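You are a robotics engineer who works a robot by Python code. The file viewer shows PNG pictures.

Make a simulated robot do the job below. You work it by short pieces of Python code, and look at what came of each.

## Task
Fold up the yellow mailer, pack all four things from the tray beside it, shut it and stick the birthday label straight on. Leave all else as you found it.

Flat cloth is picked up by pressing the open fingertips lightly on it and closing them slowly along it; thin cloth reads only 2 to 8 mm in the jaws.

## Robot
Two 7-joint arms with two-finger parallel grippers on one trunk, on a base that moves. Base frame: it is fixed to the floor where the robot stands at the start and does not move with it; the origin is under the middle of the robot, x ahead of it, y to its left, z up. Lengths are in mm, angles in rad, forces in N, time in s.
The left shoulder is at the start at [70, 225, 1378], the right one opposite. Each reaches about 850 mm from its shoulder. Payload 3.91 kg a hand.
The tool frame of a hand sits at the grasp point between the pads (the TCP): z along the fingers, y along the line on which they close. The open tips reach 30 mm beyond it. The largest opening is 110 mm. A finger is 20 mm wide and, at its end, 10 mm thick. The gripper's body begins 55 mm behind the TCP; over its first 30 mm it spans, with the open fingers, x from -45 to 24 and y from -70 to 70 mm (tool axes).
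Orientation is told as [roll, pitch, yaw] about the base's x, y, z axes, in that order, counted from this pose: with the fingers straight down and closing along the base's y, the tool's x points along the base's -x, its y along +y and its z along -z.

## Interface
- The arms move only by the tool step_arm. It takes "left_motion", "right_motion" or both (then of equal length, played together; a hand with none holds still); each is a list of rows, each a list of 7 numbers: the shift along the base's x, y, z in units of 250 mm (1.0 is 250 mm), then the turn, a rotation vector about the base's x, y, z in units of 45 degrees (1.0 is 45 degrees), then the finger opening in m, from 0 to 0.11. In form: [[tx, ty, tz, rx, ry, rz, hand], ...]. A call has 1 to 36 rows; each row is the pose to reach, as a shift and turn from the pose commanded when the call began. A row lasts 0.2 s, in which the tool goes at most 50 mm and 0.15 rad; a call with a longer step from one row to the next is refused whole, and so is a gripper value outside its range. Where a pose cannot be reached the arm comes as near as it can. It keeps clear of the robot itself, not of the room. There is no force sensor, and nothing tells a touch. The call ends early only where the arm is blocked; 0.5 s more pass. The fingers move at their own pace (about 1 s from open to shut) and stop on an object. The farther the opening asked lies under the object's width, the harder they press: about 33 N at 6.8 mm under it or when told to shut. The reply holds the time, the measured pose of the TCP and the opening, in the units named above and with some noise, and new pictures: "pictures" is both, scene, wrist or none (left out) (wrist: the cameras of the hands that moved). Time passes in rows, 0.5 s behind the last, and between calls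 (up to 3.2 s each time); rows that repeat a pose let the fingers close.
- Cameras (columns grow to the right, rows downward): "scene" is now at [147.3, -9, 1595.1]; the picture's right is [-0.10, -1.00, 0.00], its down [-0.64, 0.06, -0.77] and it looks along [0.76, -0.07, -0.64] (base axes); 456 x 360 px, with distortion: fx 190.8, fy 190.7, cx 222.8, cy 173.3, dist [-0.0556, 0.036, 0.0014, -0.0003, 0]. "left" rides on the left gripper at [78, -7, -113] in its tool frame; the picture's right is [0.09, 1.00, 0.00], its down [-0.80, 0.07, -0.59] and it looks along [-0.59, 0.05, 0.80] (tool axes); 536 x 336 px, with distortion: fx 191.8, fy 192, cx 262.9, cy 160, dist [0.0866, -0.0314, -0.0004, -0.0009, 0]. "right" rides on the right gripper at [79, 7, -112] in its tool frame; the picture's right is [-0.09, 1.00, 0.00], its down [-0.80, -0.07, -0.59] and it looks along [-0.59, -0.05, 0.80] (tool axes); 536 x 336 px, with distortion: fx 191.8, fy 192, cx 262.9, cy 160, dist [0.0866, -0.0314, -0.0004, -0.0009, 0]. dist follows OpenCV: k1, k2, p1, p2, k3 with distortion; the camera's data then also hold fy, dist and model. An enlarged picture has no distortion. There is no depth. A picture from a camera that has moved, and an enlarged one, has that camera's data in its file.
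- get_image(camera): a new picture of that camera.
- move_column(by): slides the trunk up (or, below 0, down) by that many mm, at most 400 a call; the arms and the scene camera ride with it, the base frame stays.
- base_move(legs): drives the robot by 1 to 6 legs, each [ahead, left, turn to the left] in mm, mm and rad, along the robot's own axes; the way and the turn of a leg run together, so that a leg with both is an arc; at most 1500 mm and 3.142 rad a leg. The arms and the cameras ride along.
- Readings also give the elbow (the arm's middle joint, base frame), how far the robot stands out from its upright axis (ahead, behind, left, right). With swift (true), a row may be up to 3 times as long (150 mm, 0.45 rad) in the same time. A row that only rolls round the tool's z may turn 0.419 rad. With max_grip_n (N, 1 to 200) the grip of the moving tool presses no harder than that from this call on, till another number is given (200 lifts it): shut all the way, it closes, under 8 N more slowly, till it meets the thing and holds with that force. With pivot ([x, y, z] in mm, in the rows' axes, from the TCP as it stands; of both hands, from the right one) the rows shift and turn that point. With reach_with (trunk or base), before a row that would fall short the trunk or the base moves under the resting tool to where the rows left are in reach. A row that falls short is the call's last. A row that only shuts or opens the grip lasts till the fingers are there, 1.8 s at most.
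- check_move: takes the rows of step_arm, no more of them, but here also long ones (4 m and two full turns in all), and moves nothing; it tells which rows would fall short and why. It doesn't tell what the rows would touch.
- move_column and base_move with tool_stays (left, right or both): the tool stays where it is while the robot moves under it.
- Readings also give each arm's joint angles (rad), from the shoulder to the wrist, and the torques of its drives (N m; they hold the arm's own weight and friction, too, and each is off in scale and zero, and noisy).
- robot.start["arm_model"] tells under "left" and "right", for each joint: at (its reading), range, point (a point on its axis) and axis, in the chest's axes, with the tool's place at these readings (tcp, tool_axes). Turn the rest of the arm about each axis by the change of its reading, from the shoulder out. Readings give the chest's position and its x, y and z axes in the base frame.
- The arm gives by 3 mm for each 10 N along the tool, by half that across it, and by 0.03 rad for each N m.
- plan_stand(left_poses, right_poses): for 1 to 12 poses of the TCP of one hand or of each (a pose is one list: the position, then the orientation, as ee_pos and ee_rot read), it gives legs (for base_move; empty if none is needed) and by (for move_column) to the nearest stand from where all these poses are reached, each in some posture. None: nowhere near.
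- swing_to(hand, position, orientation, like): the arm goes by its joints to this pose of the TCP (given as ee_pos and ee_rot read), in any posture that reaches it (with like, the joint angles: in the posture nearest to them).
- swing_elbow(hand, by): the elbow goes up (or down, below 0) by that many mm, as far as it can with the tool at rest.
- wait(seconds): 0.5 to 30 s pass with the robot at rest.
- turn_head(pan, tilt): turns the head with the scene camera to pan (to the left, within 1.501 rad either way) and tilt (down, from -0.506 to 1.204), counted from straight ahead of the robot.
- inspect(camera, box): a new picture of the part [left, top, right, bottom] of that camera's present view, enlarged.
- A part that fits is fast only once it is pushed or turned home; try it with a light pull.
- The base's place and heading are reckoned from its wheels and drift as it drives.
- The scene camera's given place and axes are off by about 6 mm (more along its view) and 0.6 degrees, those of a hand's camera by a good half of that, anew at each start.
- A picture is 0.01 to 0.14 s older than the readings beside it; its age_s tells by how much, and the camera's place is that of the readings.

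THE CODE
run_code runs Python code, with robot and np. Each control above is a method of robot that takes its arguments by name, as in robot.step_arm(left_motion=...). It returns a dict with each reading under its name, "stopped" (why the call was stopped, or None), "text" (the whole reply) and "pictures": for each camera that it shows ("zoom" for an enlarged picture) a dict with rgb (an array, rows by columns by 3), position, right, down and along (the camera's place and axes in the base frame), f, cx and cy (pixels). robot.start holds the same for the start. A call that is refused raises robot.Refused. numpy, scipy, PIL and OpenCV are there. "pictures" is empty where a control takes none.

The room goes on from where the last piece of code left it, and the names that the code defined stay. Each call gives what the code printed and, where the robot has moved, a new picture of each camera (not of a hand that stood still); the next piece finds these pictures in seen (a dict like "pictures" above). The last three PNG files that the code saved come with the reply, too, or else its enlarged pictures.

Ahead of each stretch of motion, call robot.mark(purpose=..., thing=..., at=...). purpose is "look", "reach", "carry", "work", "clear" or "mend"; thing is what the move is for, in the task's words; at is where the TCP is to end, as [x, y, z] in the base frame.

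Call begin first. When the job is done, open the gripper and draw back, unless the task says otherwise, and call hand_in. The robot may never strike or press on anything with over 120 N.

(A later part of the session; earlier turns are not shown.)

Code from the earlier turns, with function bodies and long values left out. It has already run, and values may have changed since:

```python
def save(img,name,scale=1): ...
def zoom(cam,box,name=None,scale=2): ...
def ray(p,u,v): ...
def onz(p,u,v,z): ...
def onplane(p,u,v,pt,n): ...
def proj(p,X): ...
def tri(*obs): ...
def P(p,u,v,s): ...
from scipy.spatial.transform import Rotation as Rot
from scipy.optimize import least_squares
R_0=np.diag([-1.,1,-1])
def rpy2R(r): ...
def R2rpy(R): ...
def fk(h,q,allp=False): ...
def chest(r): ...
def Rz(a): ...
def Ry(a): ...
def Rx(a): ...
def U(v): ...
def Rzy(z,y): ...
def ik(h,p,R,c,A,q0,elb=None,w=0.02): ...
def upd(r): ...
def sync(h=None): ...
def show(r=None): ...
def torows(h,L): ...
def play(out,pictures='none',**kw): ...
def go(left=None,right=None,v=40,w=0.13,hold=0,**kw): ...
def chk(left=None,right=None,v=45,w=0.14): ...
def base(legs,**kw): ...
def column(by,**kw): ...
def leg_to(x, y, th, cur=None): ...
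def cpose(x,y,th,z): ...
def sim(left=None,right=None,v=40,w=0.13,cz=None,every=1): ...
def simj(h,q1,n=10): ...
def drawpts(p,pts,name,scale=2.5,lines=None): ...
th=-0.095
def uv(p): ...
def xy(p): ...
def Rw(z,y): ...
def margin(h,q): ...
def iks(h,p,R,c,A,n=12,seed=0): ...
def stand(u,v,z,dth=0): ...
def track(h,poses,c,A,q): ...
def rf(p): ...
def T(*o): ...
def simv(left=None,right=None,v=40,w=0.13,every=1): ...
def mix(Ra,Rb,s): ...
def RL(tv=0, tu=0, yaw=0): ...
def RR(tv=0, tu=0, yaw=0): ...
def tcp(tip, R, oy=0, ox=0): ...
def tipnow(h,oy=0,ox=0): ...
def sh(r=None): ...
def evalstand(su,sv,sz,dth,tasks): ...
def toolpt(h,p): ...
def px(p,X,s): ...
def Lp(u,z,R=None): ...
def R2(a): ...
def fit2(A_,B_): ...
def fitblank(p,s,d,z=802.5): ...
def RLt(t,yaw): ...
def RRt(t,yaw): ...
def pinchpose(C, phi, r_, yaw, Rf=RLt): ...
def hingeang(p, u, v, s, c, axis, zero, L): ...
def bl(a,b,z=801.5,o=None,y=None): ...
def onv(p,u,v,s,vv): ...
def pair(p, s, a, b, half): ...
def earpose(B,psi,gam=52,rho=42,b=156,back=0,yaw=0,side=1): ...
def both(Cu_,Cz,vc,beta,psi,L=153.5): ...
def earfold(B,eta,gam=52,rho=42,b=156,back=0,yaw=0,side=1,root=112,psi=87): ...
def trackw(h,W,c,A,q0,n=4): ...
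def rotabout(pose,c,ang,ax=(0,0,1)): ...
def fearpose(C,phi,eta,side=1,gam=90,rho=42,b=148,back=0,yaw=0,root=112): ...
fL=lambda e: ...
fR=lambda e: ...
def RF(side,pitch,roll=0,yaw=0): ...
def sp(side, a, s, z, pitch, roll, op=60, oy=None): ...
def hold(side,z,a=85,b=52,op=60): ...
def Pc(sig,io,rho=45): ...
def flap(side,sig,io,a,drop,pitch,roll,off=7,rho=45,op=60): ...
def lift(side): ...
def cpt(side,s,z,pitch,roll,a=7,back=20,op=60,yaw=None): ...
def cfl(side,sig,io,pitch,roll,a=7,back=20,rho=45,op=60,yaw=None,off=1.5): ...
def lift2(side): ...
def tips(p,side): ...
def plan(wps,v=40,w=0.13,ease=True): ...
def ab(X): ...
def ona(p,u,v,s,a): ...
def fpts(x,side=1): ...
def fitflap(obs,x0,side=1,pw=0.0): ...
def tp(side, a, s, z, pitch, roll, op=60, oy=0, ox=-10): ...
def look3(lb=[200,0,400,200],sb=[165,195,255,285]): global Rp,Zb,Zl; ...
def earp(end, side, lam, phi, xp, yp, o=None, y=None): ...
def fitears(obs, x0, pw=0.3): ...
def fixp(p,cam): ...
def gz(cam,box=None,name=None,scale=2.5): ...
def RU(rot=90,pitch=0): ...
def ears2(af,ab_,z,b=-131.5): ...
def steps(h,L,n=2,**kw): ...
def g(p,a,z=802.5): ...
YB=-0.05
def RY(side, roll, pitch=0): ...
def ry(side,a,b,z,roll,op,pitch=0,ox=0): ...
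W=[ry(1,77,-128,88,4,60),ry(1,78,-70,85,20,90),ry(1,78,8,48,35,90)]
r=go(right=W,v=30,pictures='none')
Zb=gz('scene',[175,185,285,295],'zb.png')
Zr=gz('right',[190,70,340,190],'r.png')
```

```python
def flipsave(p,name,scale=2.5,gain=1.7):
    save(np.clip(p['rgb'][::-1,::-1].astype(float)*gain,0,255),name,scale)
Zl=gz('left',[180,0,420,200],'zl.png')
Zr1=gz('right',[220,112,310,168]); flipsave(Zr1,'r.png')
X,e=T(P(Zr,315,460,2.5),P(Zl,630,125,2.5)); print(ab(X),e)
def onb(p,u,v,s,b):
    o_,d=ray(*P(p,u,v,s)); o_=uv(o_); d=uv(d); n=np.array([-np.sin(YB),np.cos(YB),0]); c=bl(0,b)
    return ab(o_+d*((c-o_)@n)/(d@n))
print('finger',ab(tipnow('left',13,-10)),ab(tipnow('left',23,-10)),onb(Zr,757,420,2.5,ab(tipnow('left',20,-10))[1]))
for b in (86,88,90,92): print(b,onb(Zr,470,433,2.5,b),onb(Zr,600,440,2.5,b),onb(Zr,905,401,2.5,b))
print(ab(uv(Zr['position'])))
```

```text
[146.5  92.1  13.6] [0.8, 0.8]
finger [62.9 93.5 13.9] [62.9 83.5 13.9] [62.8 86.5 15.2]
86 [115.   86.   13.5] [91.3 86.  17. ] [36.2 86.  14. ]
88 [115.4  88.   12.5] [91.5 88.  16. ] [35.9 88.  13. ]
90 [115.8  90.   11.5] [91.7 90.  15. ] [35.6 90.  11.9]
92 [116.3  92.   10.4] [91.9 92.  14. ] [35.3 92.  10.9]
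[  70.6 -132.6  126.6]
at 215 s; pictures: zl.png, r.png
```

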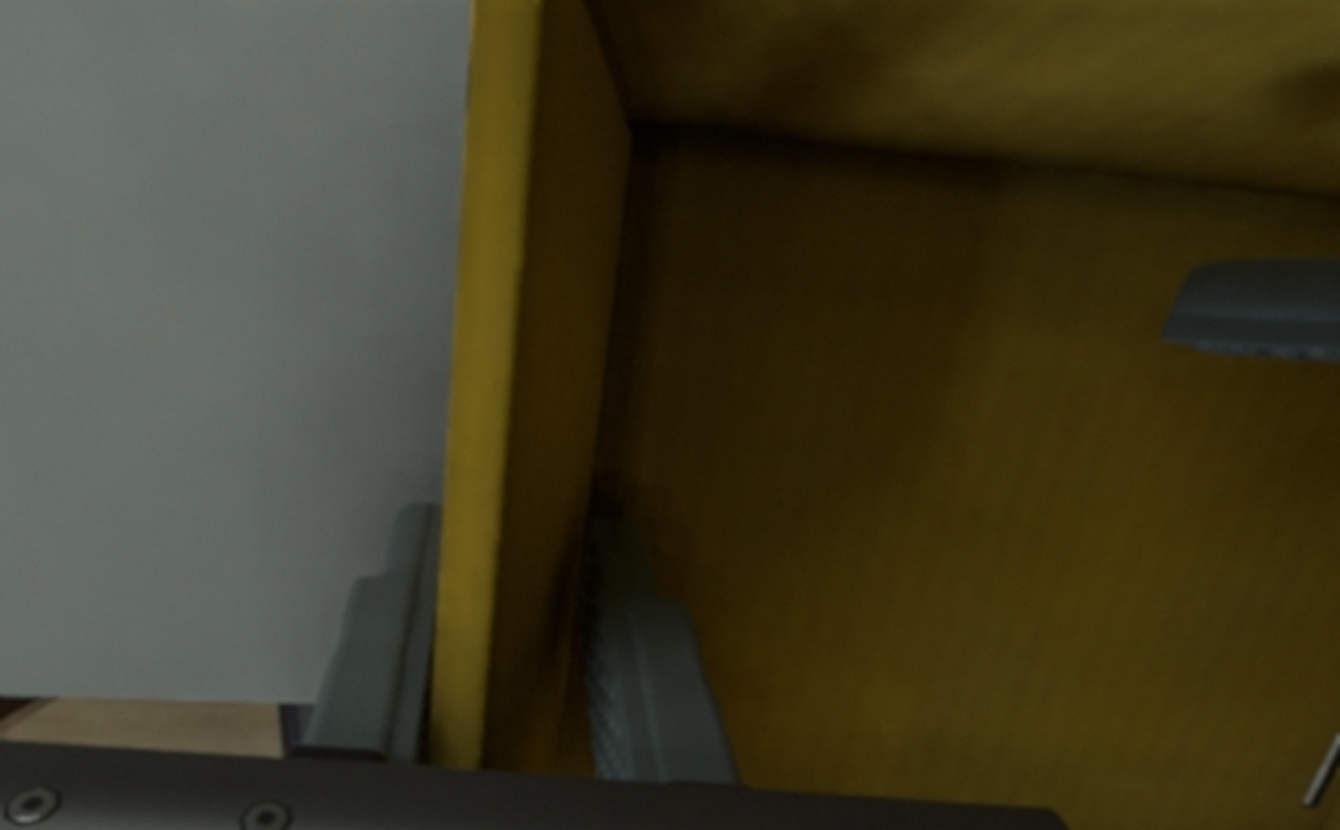

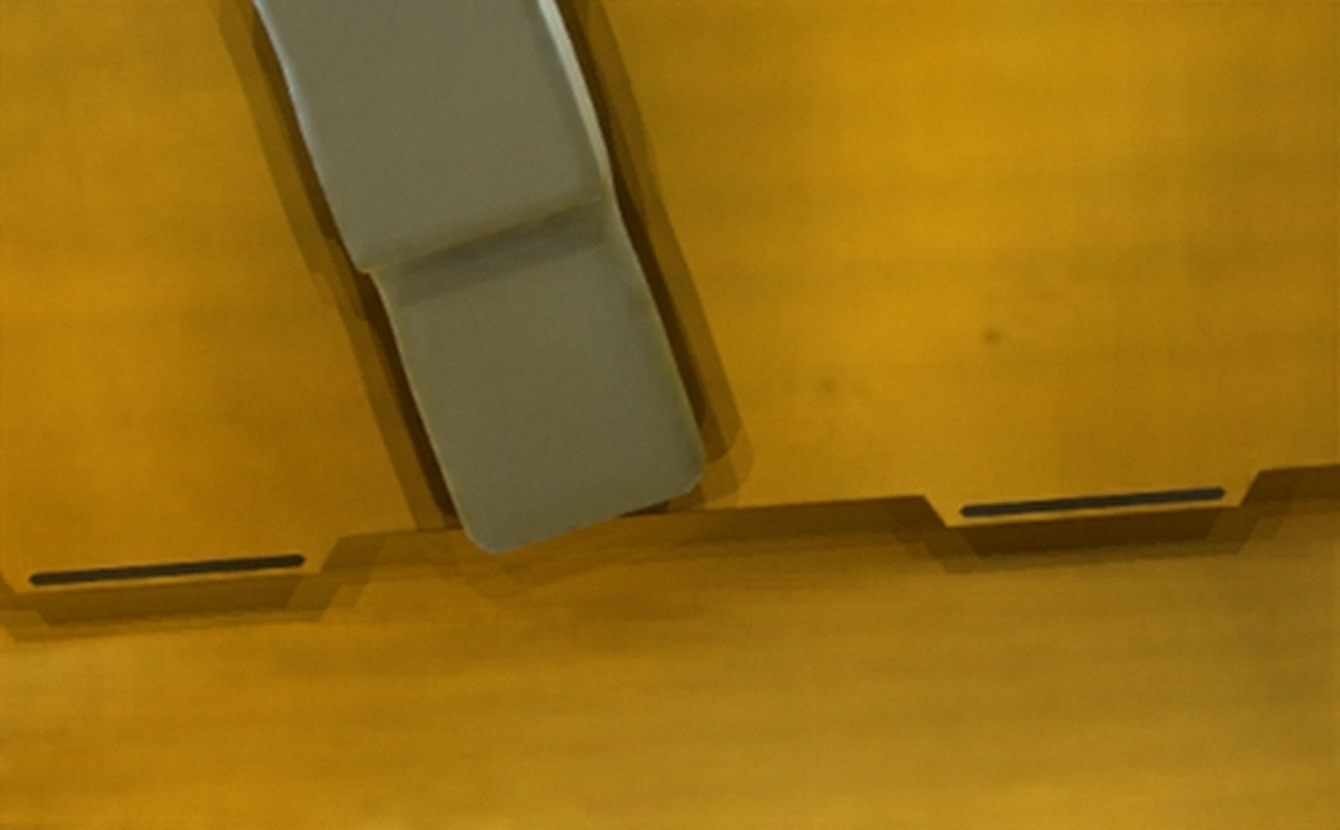

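```python
def lineplane(p,a,b,s):
    o,d1=ray(*P(p,*a,s)); _,d2=ray(*P(p,*b,s)); n=np.cross(d1,d2); return o,n/np.linalg.norm(n)
def online(p,a,s,pl):
    o,d=ray(*P(p,*a,s)); return uv(o+d*((pl[0]-o)@pl[1])/(d@pl[1]))
pl=lineplane(Zl,(720,131),(1335,197),2.5)
for a in ((3,20),(120,190),(238,353)): print('back crease',ab(online(Zr,a,2.5,pl)))
pl=lineplane(Zb,(380,355),(510,344),2.5)
for a in ((3,20),(120,190),(238,353)): print('back crease S',ab(online(Zr,a,2.5,pl)))
for a in ((1255,5),(1140,280)): print('front crease',ona(Zr,*a,2.5,1.3))
for a in ((3,20),(120,190),(238,353)): print('back crease a=154.5',ona(Zr,*a,2.5,154.5))
Z1=gz('scene',[196,250,226,274],'zb.png'); Z2=gz('right',[170,100,370,225]); flipsave(Z2,'r.png'); Z3=gz('left',[225,0,305,50],'zl.png')
```

```text
back crease [149.3 -13.    7. ]
back crease [148.9  16.6   8.5]
back crease [148.9  60.3   8.6]
back crease S [152.7  -7.8   1.7]
back crease S [152.3  23.2   3.4]
back crease S [153.   70.6   2.4]
front crease [1.3 4.  6.4]
front crease [ 1.3 58.7  9.9]
back crease a=154.5 [154.5  -5.   -1. ]
back crease a=154.5 [154.5  27.3   0.1]
back crease a=154.5 [154.5  74.2   0.1]
at 215 s; pictures: zb.png, r.png, zl.png
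```

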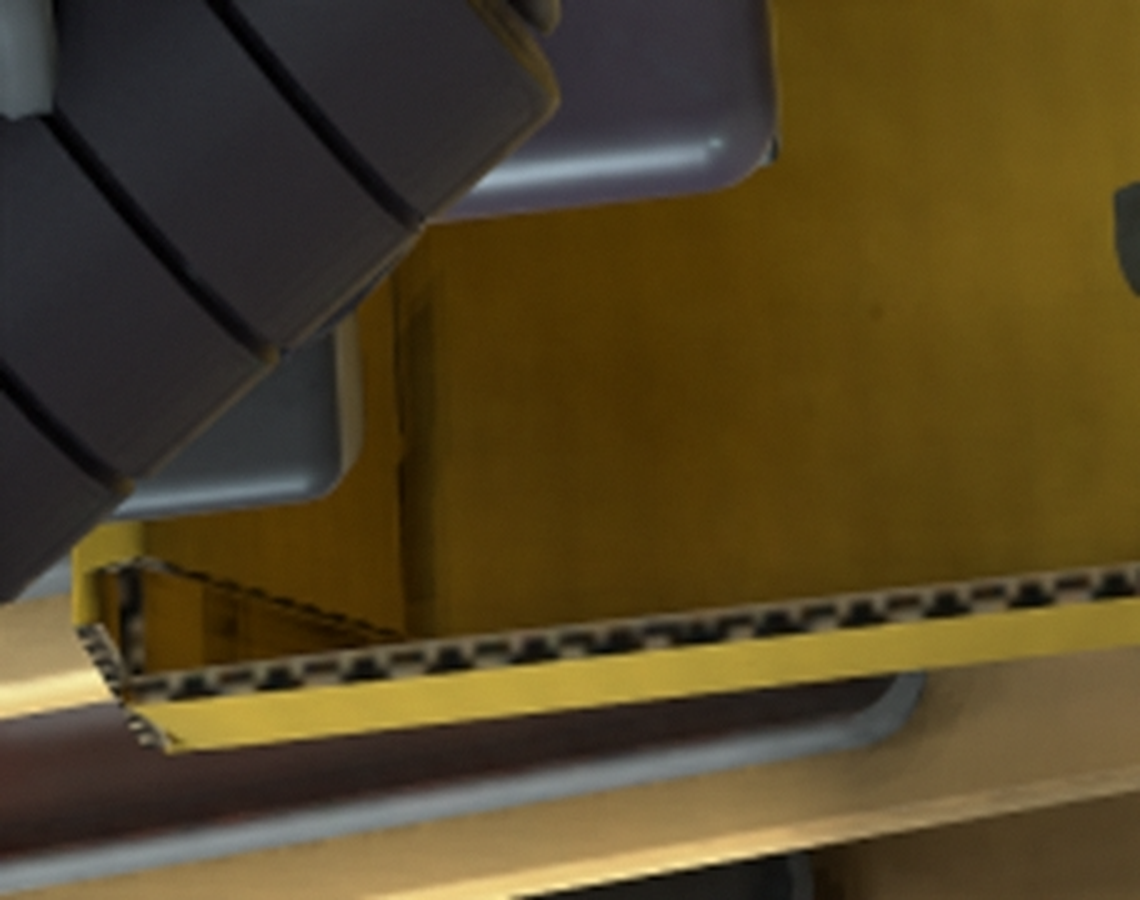

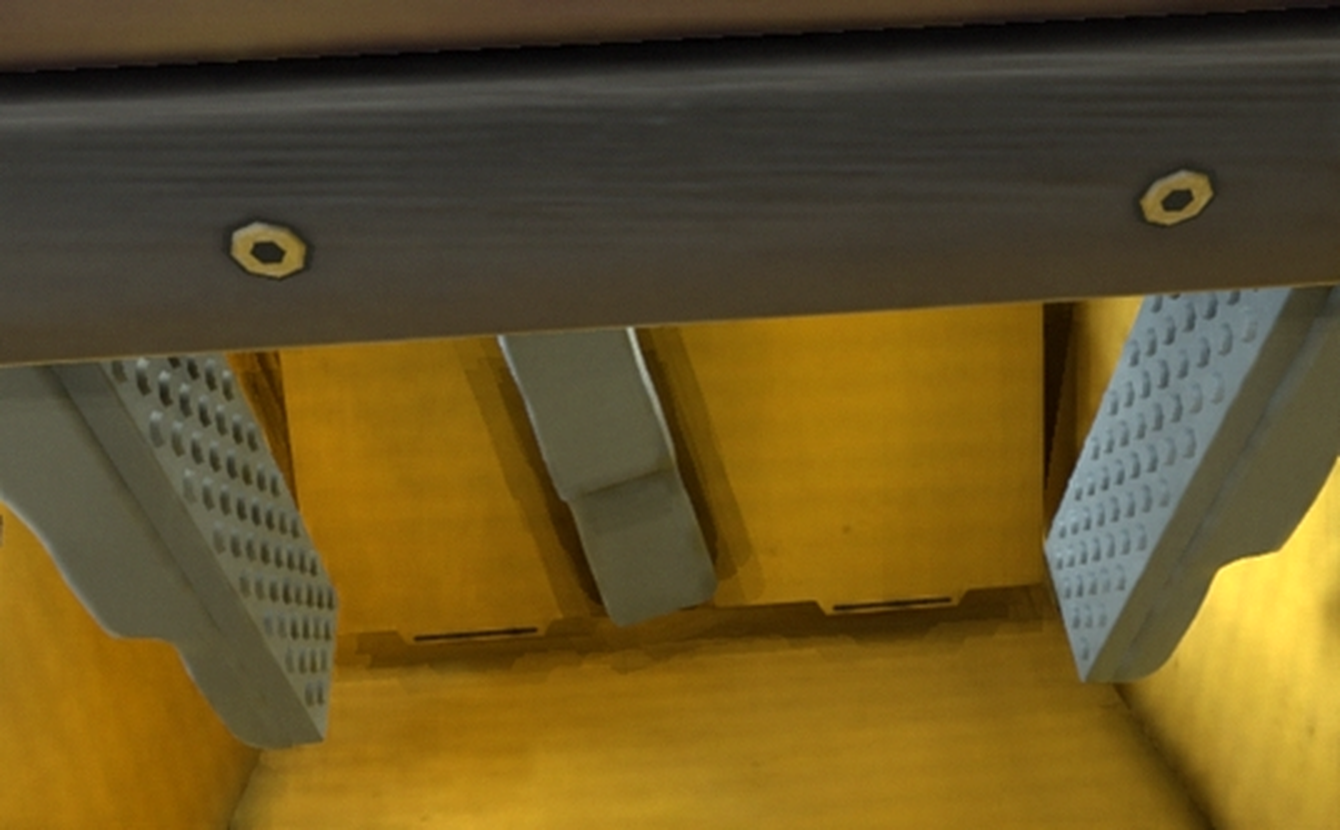

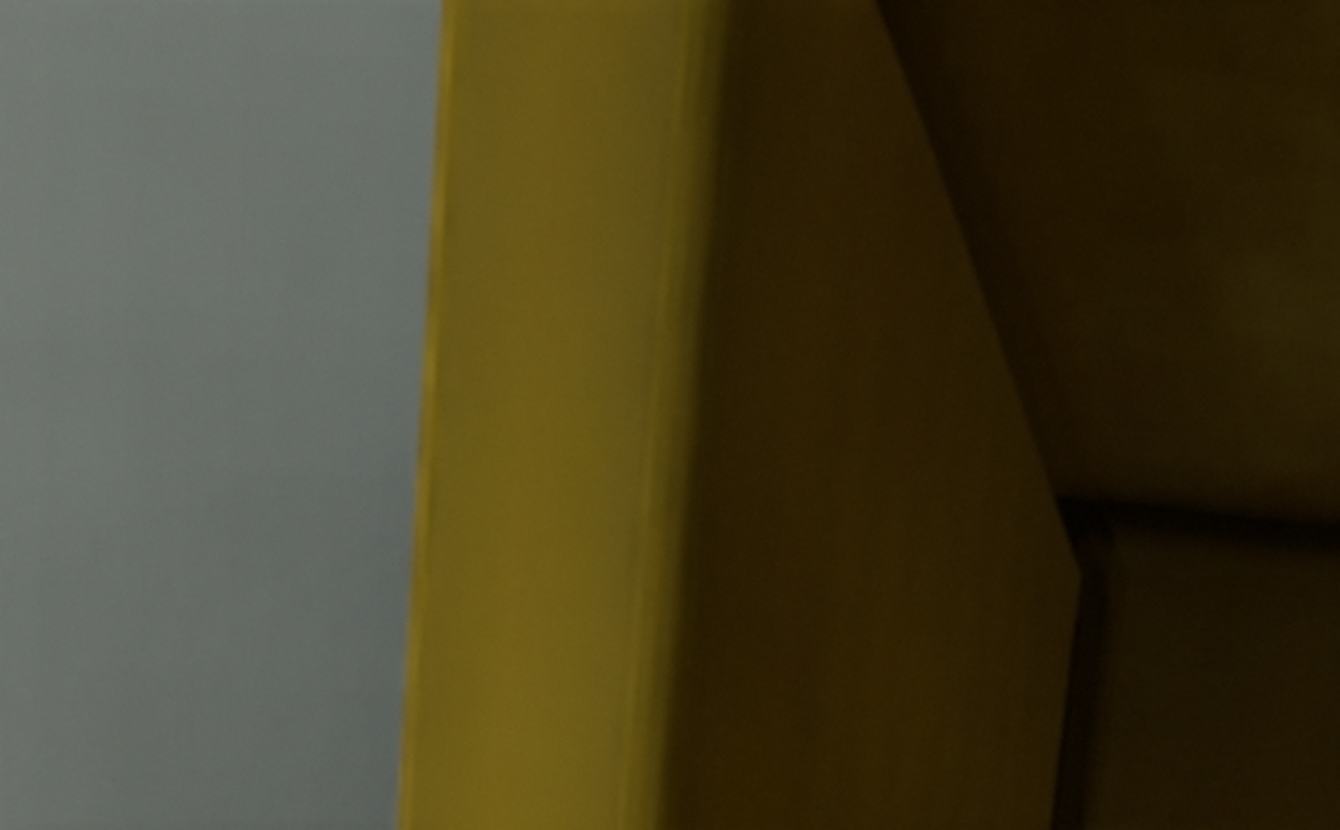

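```python
A=[tp(1,66,-32,15,15,0,40),tp(1,66,-46,17,15,0,54),tp(1,66,-58,20,15,0,66)]
Wl=[tp(1,68,-58,72,14,0,66),(tcp(bl(76,100,801+108),Rz(0.35)@RF(1,10,0,YB)),Rz(0.35)@RF(1,10,0,YB),0.066),ry(-1,78,-110,96,0,70)]
simv(left=A+Wl,every=3)
robot.mark(purpose='reach',thing='top of the left wall of the yellow mailer',at=list(Wl[-1][0]))
r=steps('left',A,n=1,pictures='none',max_grip_n=200)
r=go(left=Wl,v=30,w=0.145,pictures='none'); sh(r)
Zb=gz('scene',[175,185,285,295],'zb.png'); Zr=gz('right',[170,100,370,225]); flipsave(Zr,'r.png'); Zl=gz('left',[130,40,400,210],'zl.png')
```

```text
l 0 [1161.8  207.   847.6] [0.85, 0.44, -1.79, 1.71, -0.9, -0.93, -0.6] 0.0 0.000 elb [1113.5  501.9 1198.8] w [1112.7  209.5 1031.1]
l 3 [1162.4  193.9  878.5] [0.85, 0.4, -1.69, 1.75, -1.11, -0.95, -0.47] 0.0 0.000 elb [1117.7  492.9 1198.3] w [1115.   196.3 1062.5]
l 6 [1164.5  201.3  927.2] [0.95, 0.36, -1.64, 1.82, -1.44, -0.83, 0.05] 0.0 0.000 elb [1139.   481.1 1218.7] w [1127.8  195.  1113.5]
l 9 [1166.4  207.3  936.2] [1.07, 0.34, -1.71, 1.82, -1.44, -0.67, 0.46] 0.0 0.000 elb [1157.8  475.7 1245.3] w [1141.8  196.3 1124.3]
l 12 [1168.7  210.8  932.8] [1.05, 0.36, -1.67, 1.79, -1.44, -0.62, 0.76] 0.0 0.000 elb [1153.1  481.8 1240.7] w [1154.4  200.9 1122. ]
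l 15 [1170.9  214.2  929.3] [1.0, 0.4, -1.61, 1.77, -1.43, -0.59, 1.04] 0.0 0.000 elb [1144.2  491.9 1232.7] w [1165.9  209.2 1119.2]
l 17 [1172.4  216.5  927. ] [0.97, 0.43, -1.56, 1.76, -1.42, -0.58, 1.23] 0.0 0.000 elb [1137.   500.  1227.5] w [1172.4  216.5 1117. ]
l tcp [1167.1  219.1  926.1] tip [1166.7  219.9  896.1] open 73.9 err [-5.3  2.6 -0.9] rot err [ 25.   12.2 -49. ] elb [1173.4  485.3 1276.2]
   q [1.204, 0.379, -1.854, 1.813, -1.267, -0.426, 1.314] tau [16.76, 0.62, 12.76, 2.27, 1.39, -1.73, 1.33]
r tcp [1171.   100.2  877.6] tip [1171.8  117.3  853. ] open 88.9 err [4.5 2.8 4. ] rot err [-2.8  1.  -0.2] elb [1020.5 -271.6 1209.4]
   q [0.539, 0.873, -1.349, 1.803, -0.641, -0.215, 0.518] tau [4.72, 4.69, -0.13, 6.06, -1.05, 0.9, -0.17]
t 220.9 chest [ 844.6  165.4 1385.7] out [418.0, 265.0, 383.0, 516.0]
at 221 s; pictures: scene, right, left, zb.png, r.png, zl.png
```

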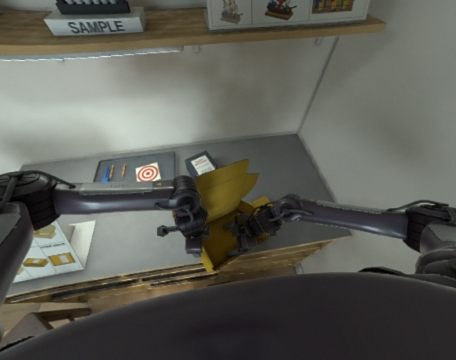

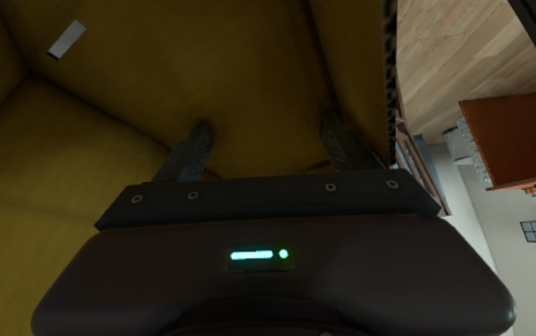

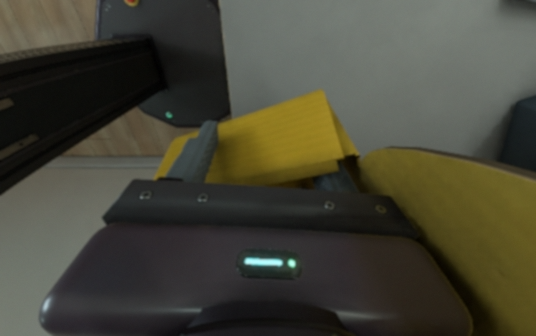

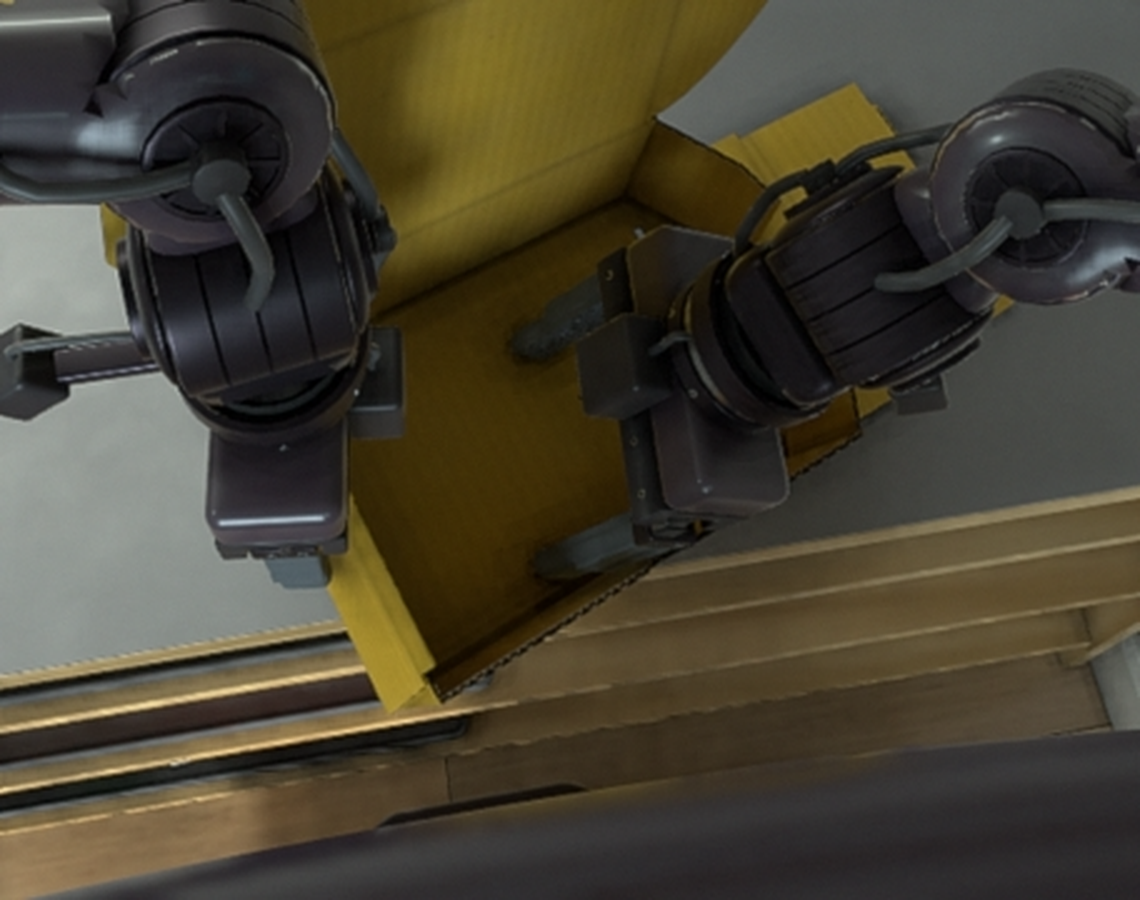

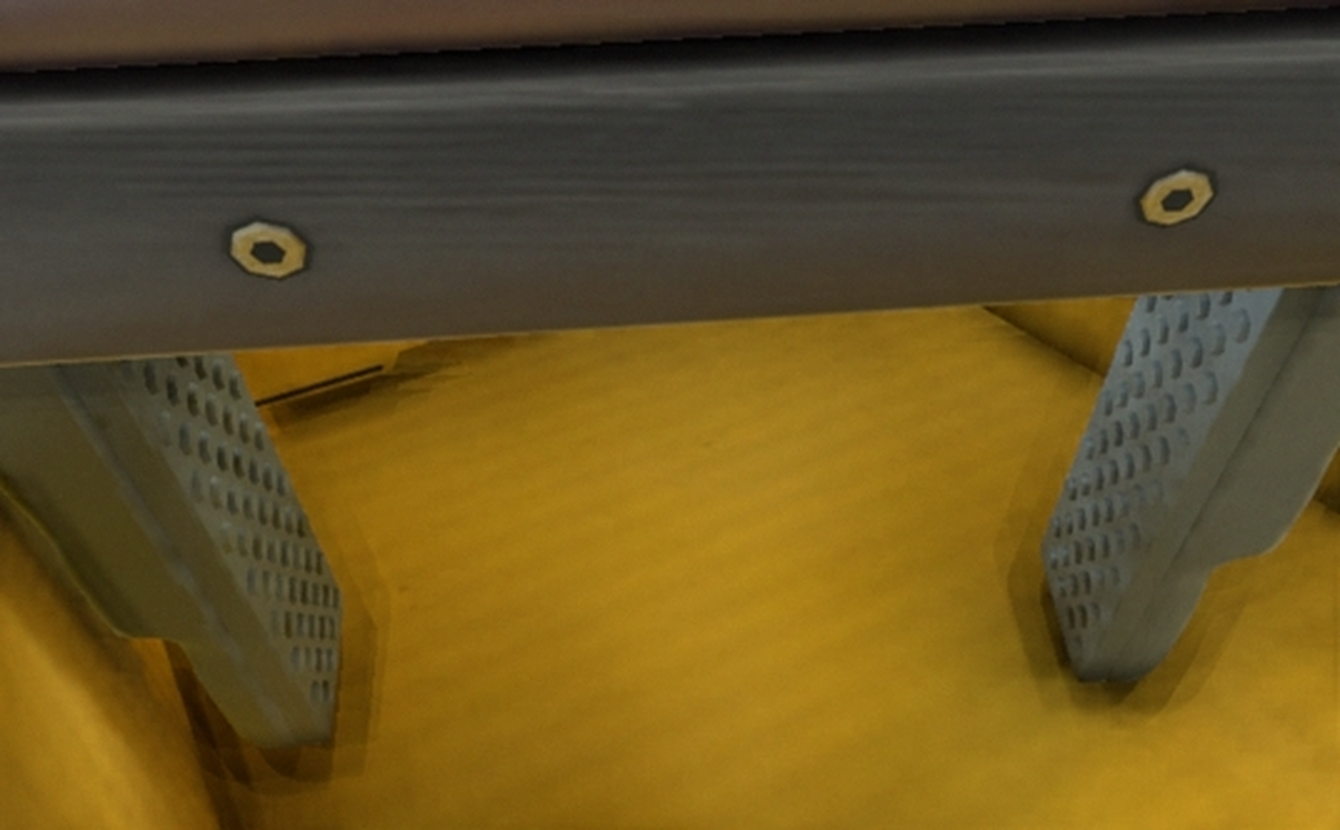

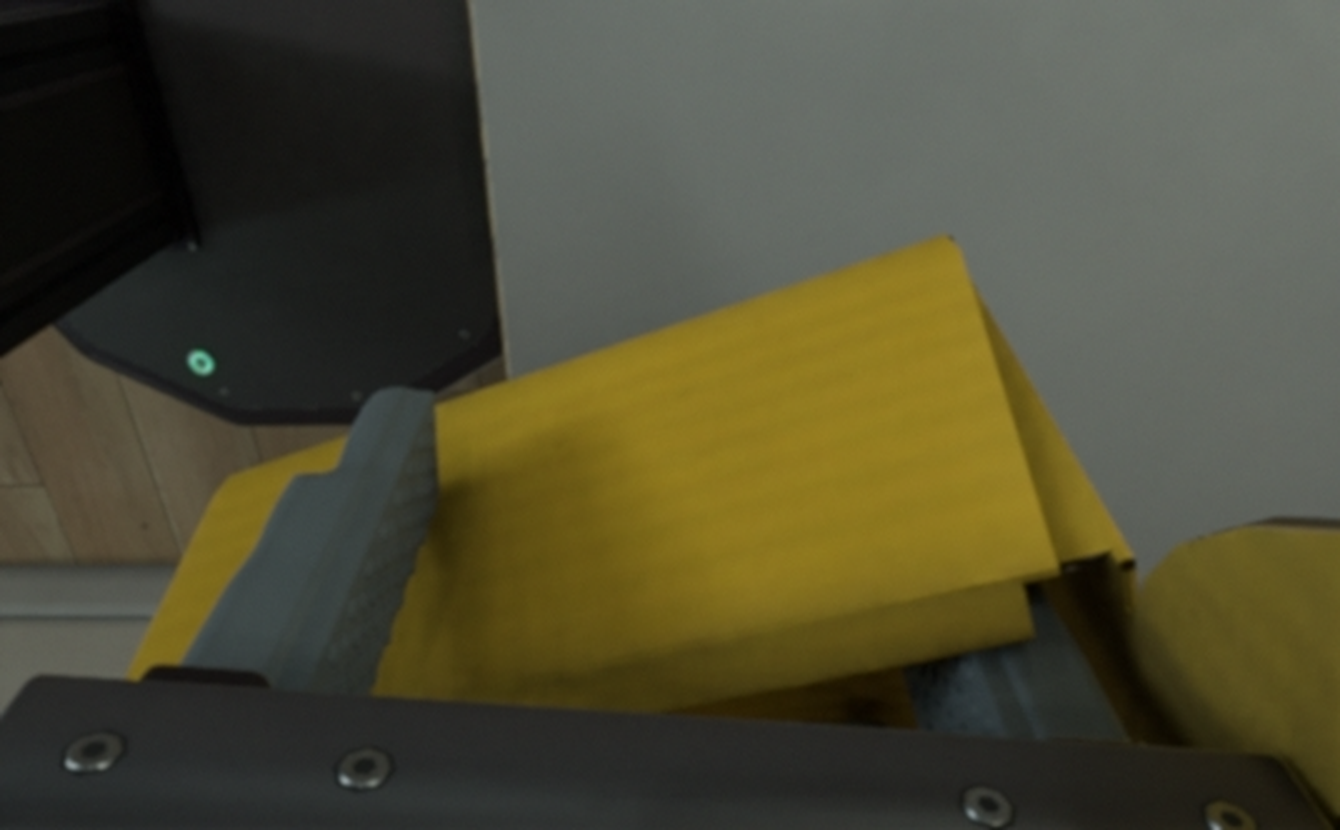

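```python
Zl0=Zl
Z1=gz('left',[310,130,380,180],'zl.png'); Z2=gz('scene',[200,235,235,275],'zb.png'); Z3=gz('left',None,'l.png',2.5)
```

```text
at 221 s; pictures: zl.png, zb.png, l.png
```

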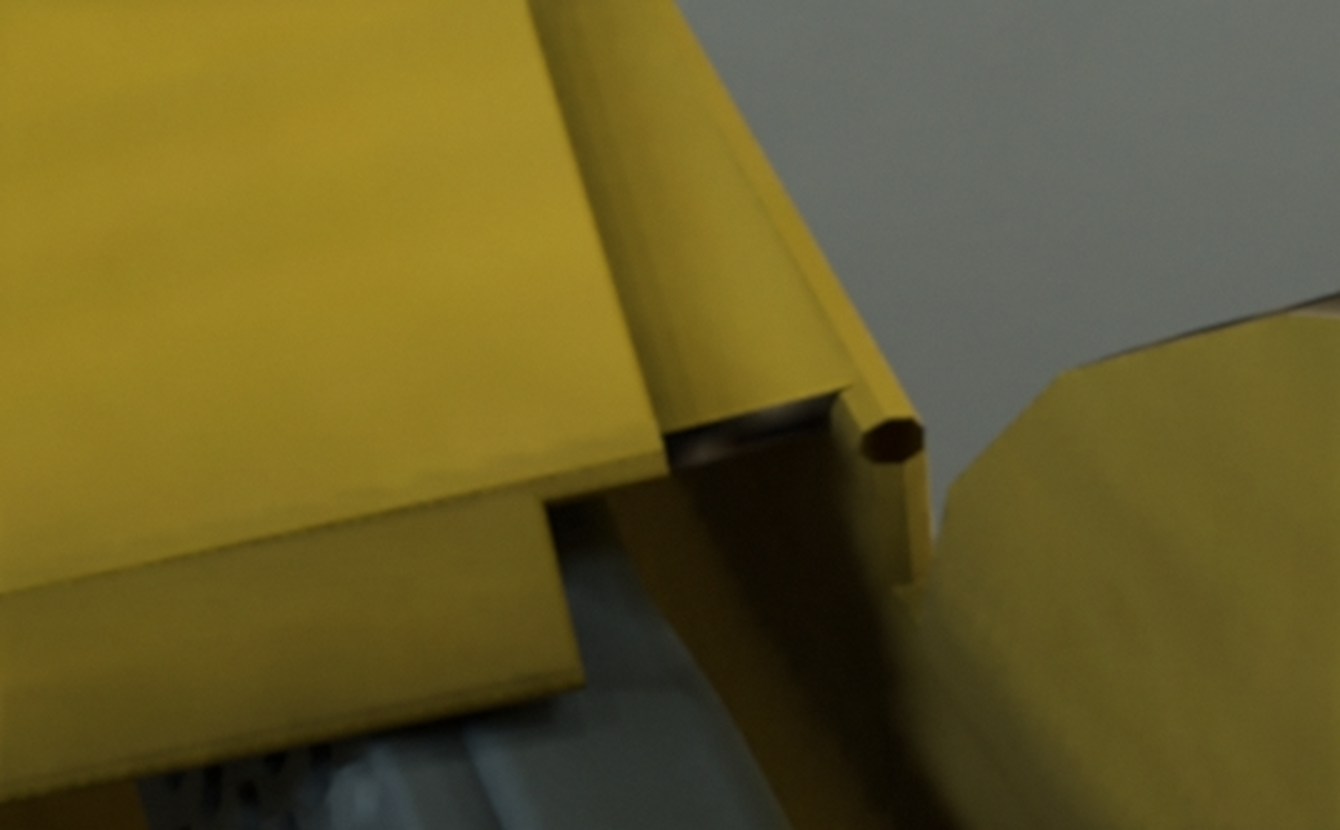

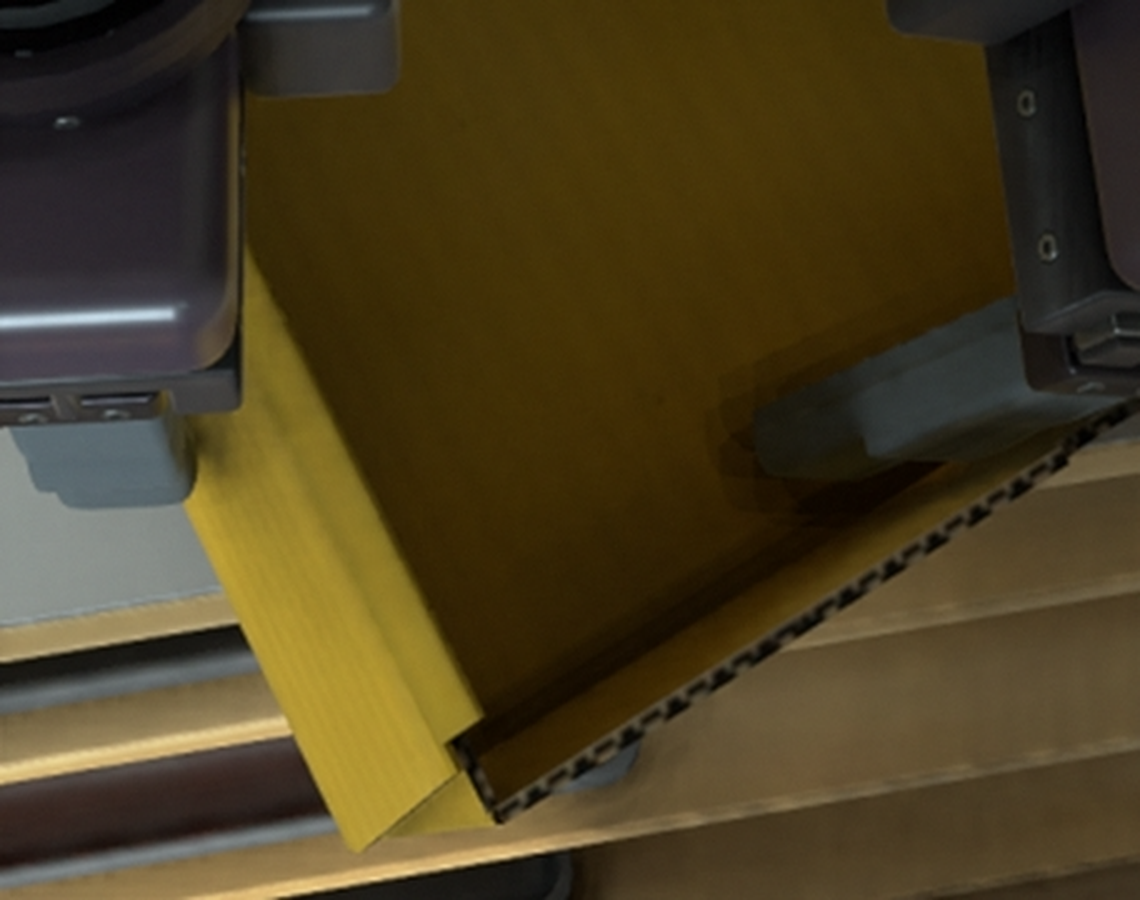

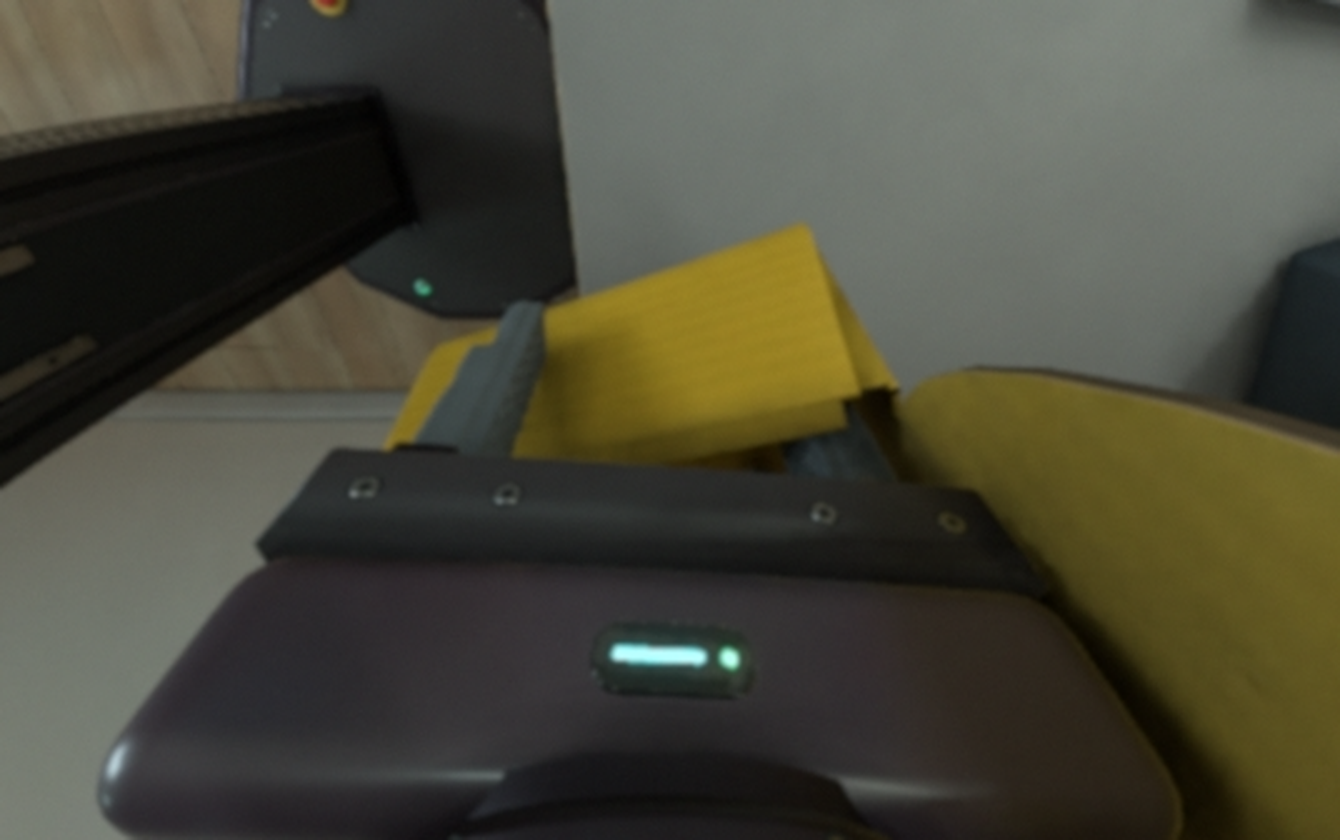

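```python
def wall(x):
    R=Rot.from_rotvec(x[3:6]).as_matrix(); f=lambda a,s,z: xy(np.array(x[:3])+R@np.array([a,s,z]))
    Hh=x[6]
    return dict(baseF=f(0.5,1,0),baseB=f(156.5,1,0),topF=f(0.5,0.7,Hh),topB=f(156.5,0.7,Hh),s0F=f(7,0.7,Hh),s0B=f(149.5,0.7,Hh),s1F=f(7,x[7],Hh+x[8]),s1B=f(149.5,x[7],Hh+x[8]))
obs=[(Zl0,dict(baseB=(950,238),baseF=(226,480))),(Z1,dict(topB=(667,472),s0B=(541,497),s1B=(582,683))),(Z2,dict(baseF=(358,851),topF=(460,768),s0F=(447,742),s1F=(483,717)))]
def res(x):
    M=wall(x); out=[]
    for i,(p,d) in enumerate(obs):
        for k,a in d.items():
            e=(px(p,M[k],2.5)[0]-a)/(p['f']*2.5)*np.linalg.norm(M[k]-p['position'])
            out+=list(e+(x[9:11] if i==2 else 0))
    return np.array(out+list(x[9:11]*0.2)+[(x[6]-75)*0.3])
r_=least_squares(res,[1080,200,880,0.3,0,0.45,75,-7,3,0,0]); np.set_printoptions(precision=2,suppress=True); print(r_.x,r_.fun); np.set_printoptions(precision=1,suppress=True)
```

```text
[1073.24  190.03  860.57    0.24   -0.07    0.37   74.37   -3.88    4.89
    0.72    3.25] [ 1.81 -0.34  0.07 -0.09  1.34 -0.35 -1.79  0.43 -1.64  0.35  1.01  1.69
  0.56  1.31 -0.75 -1.73 -0.84 -1.4   0.14  0.65 -0.19]
at 221 s; pictures: none, as the robot has not moved
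```

```python
B=[Wl[1],(Wl[0][0],Wl[0][1],0.060),tp(1,66,-46,26,15,0,54),tp(1,66,-32,18,15,0,40)]
robot.mark(purpose='mend',thing='yellow mailer (set it back down)',at=list(B[-1][0]))
r=go(left=B,v=22,w=0.13,pictures='none'); sh(r)
Zb=gz('scene',[175,185,285,295],'zb.png'); Zr=gz('right',None,'r.png',2.5); Zl=gz('left',[180,0,480,200],'zl.png')
```

```text
STOPPED: stopped in row 16 (left hand): the arm was blocked; the commanded pose is now the measured one
STOPPED stopped in row 16 (left hand): the arm was blocked; the commanded pose is now the measured one
l tcp [1164.4  198.9  914. ] tip [1172.7  200.2  885.2] open 54.2 err [0. 0. 0.] rot err [0. 0. 0.] elb [1195.9  419.3 1312.7]
   q [1.349, 0.145, -2.161, 1.871, -1.117, -0.663, 0.089] tau [8.85, -1.19, 6.27, 3.2, 0.9, 0.0, 0.1]
r tcp [1166.4   99.9  874.3] tip [1167.4  117.   849.7] open 89.9 err [-0.1  2.5  0.7] rot err [-0.9 -1.6 -4.9] elb [1022.5 -274.4 1211.4]
   q [0.524, 0.876, -1.356, 1.806, -0.62, -0.223, 0.508] tau [9.71, 4.98, 4.26, 5.48, 0.79, 0.66, -0.2]
t 224.6 chest [ 844.8  163.6 1387. ] out [434.0, 265.0, 320.0, 518.0]
at 225 s; pictures: scene, right, left, zb.png, r.png, zl.png
```

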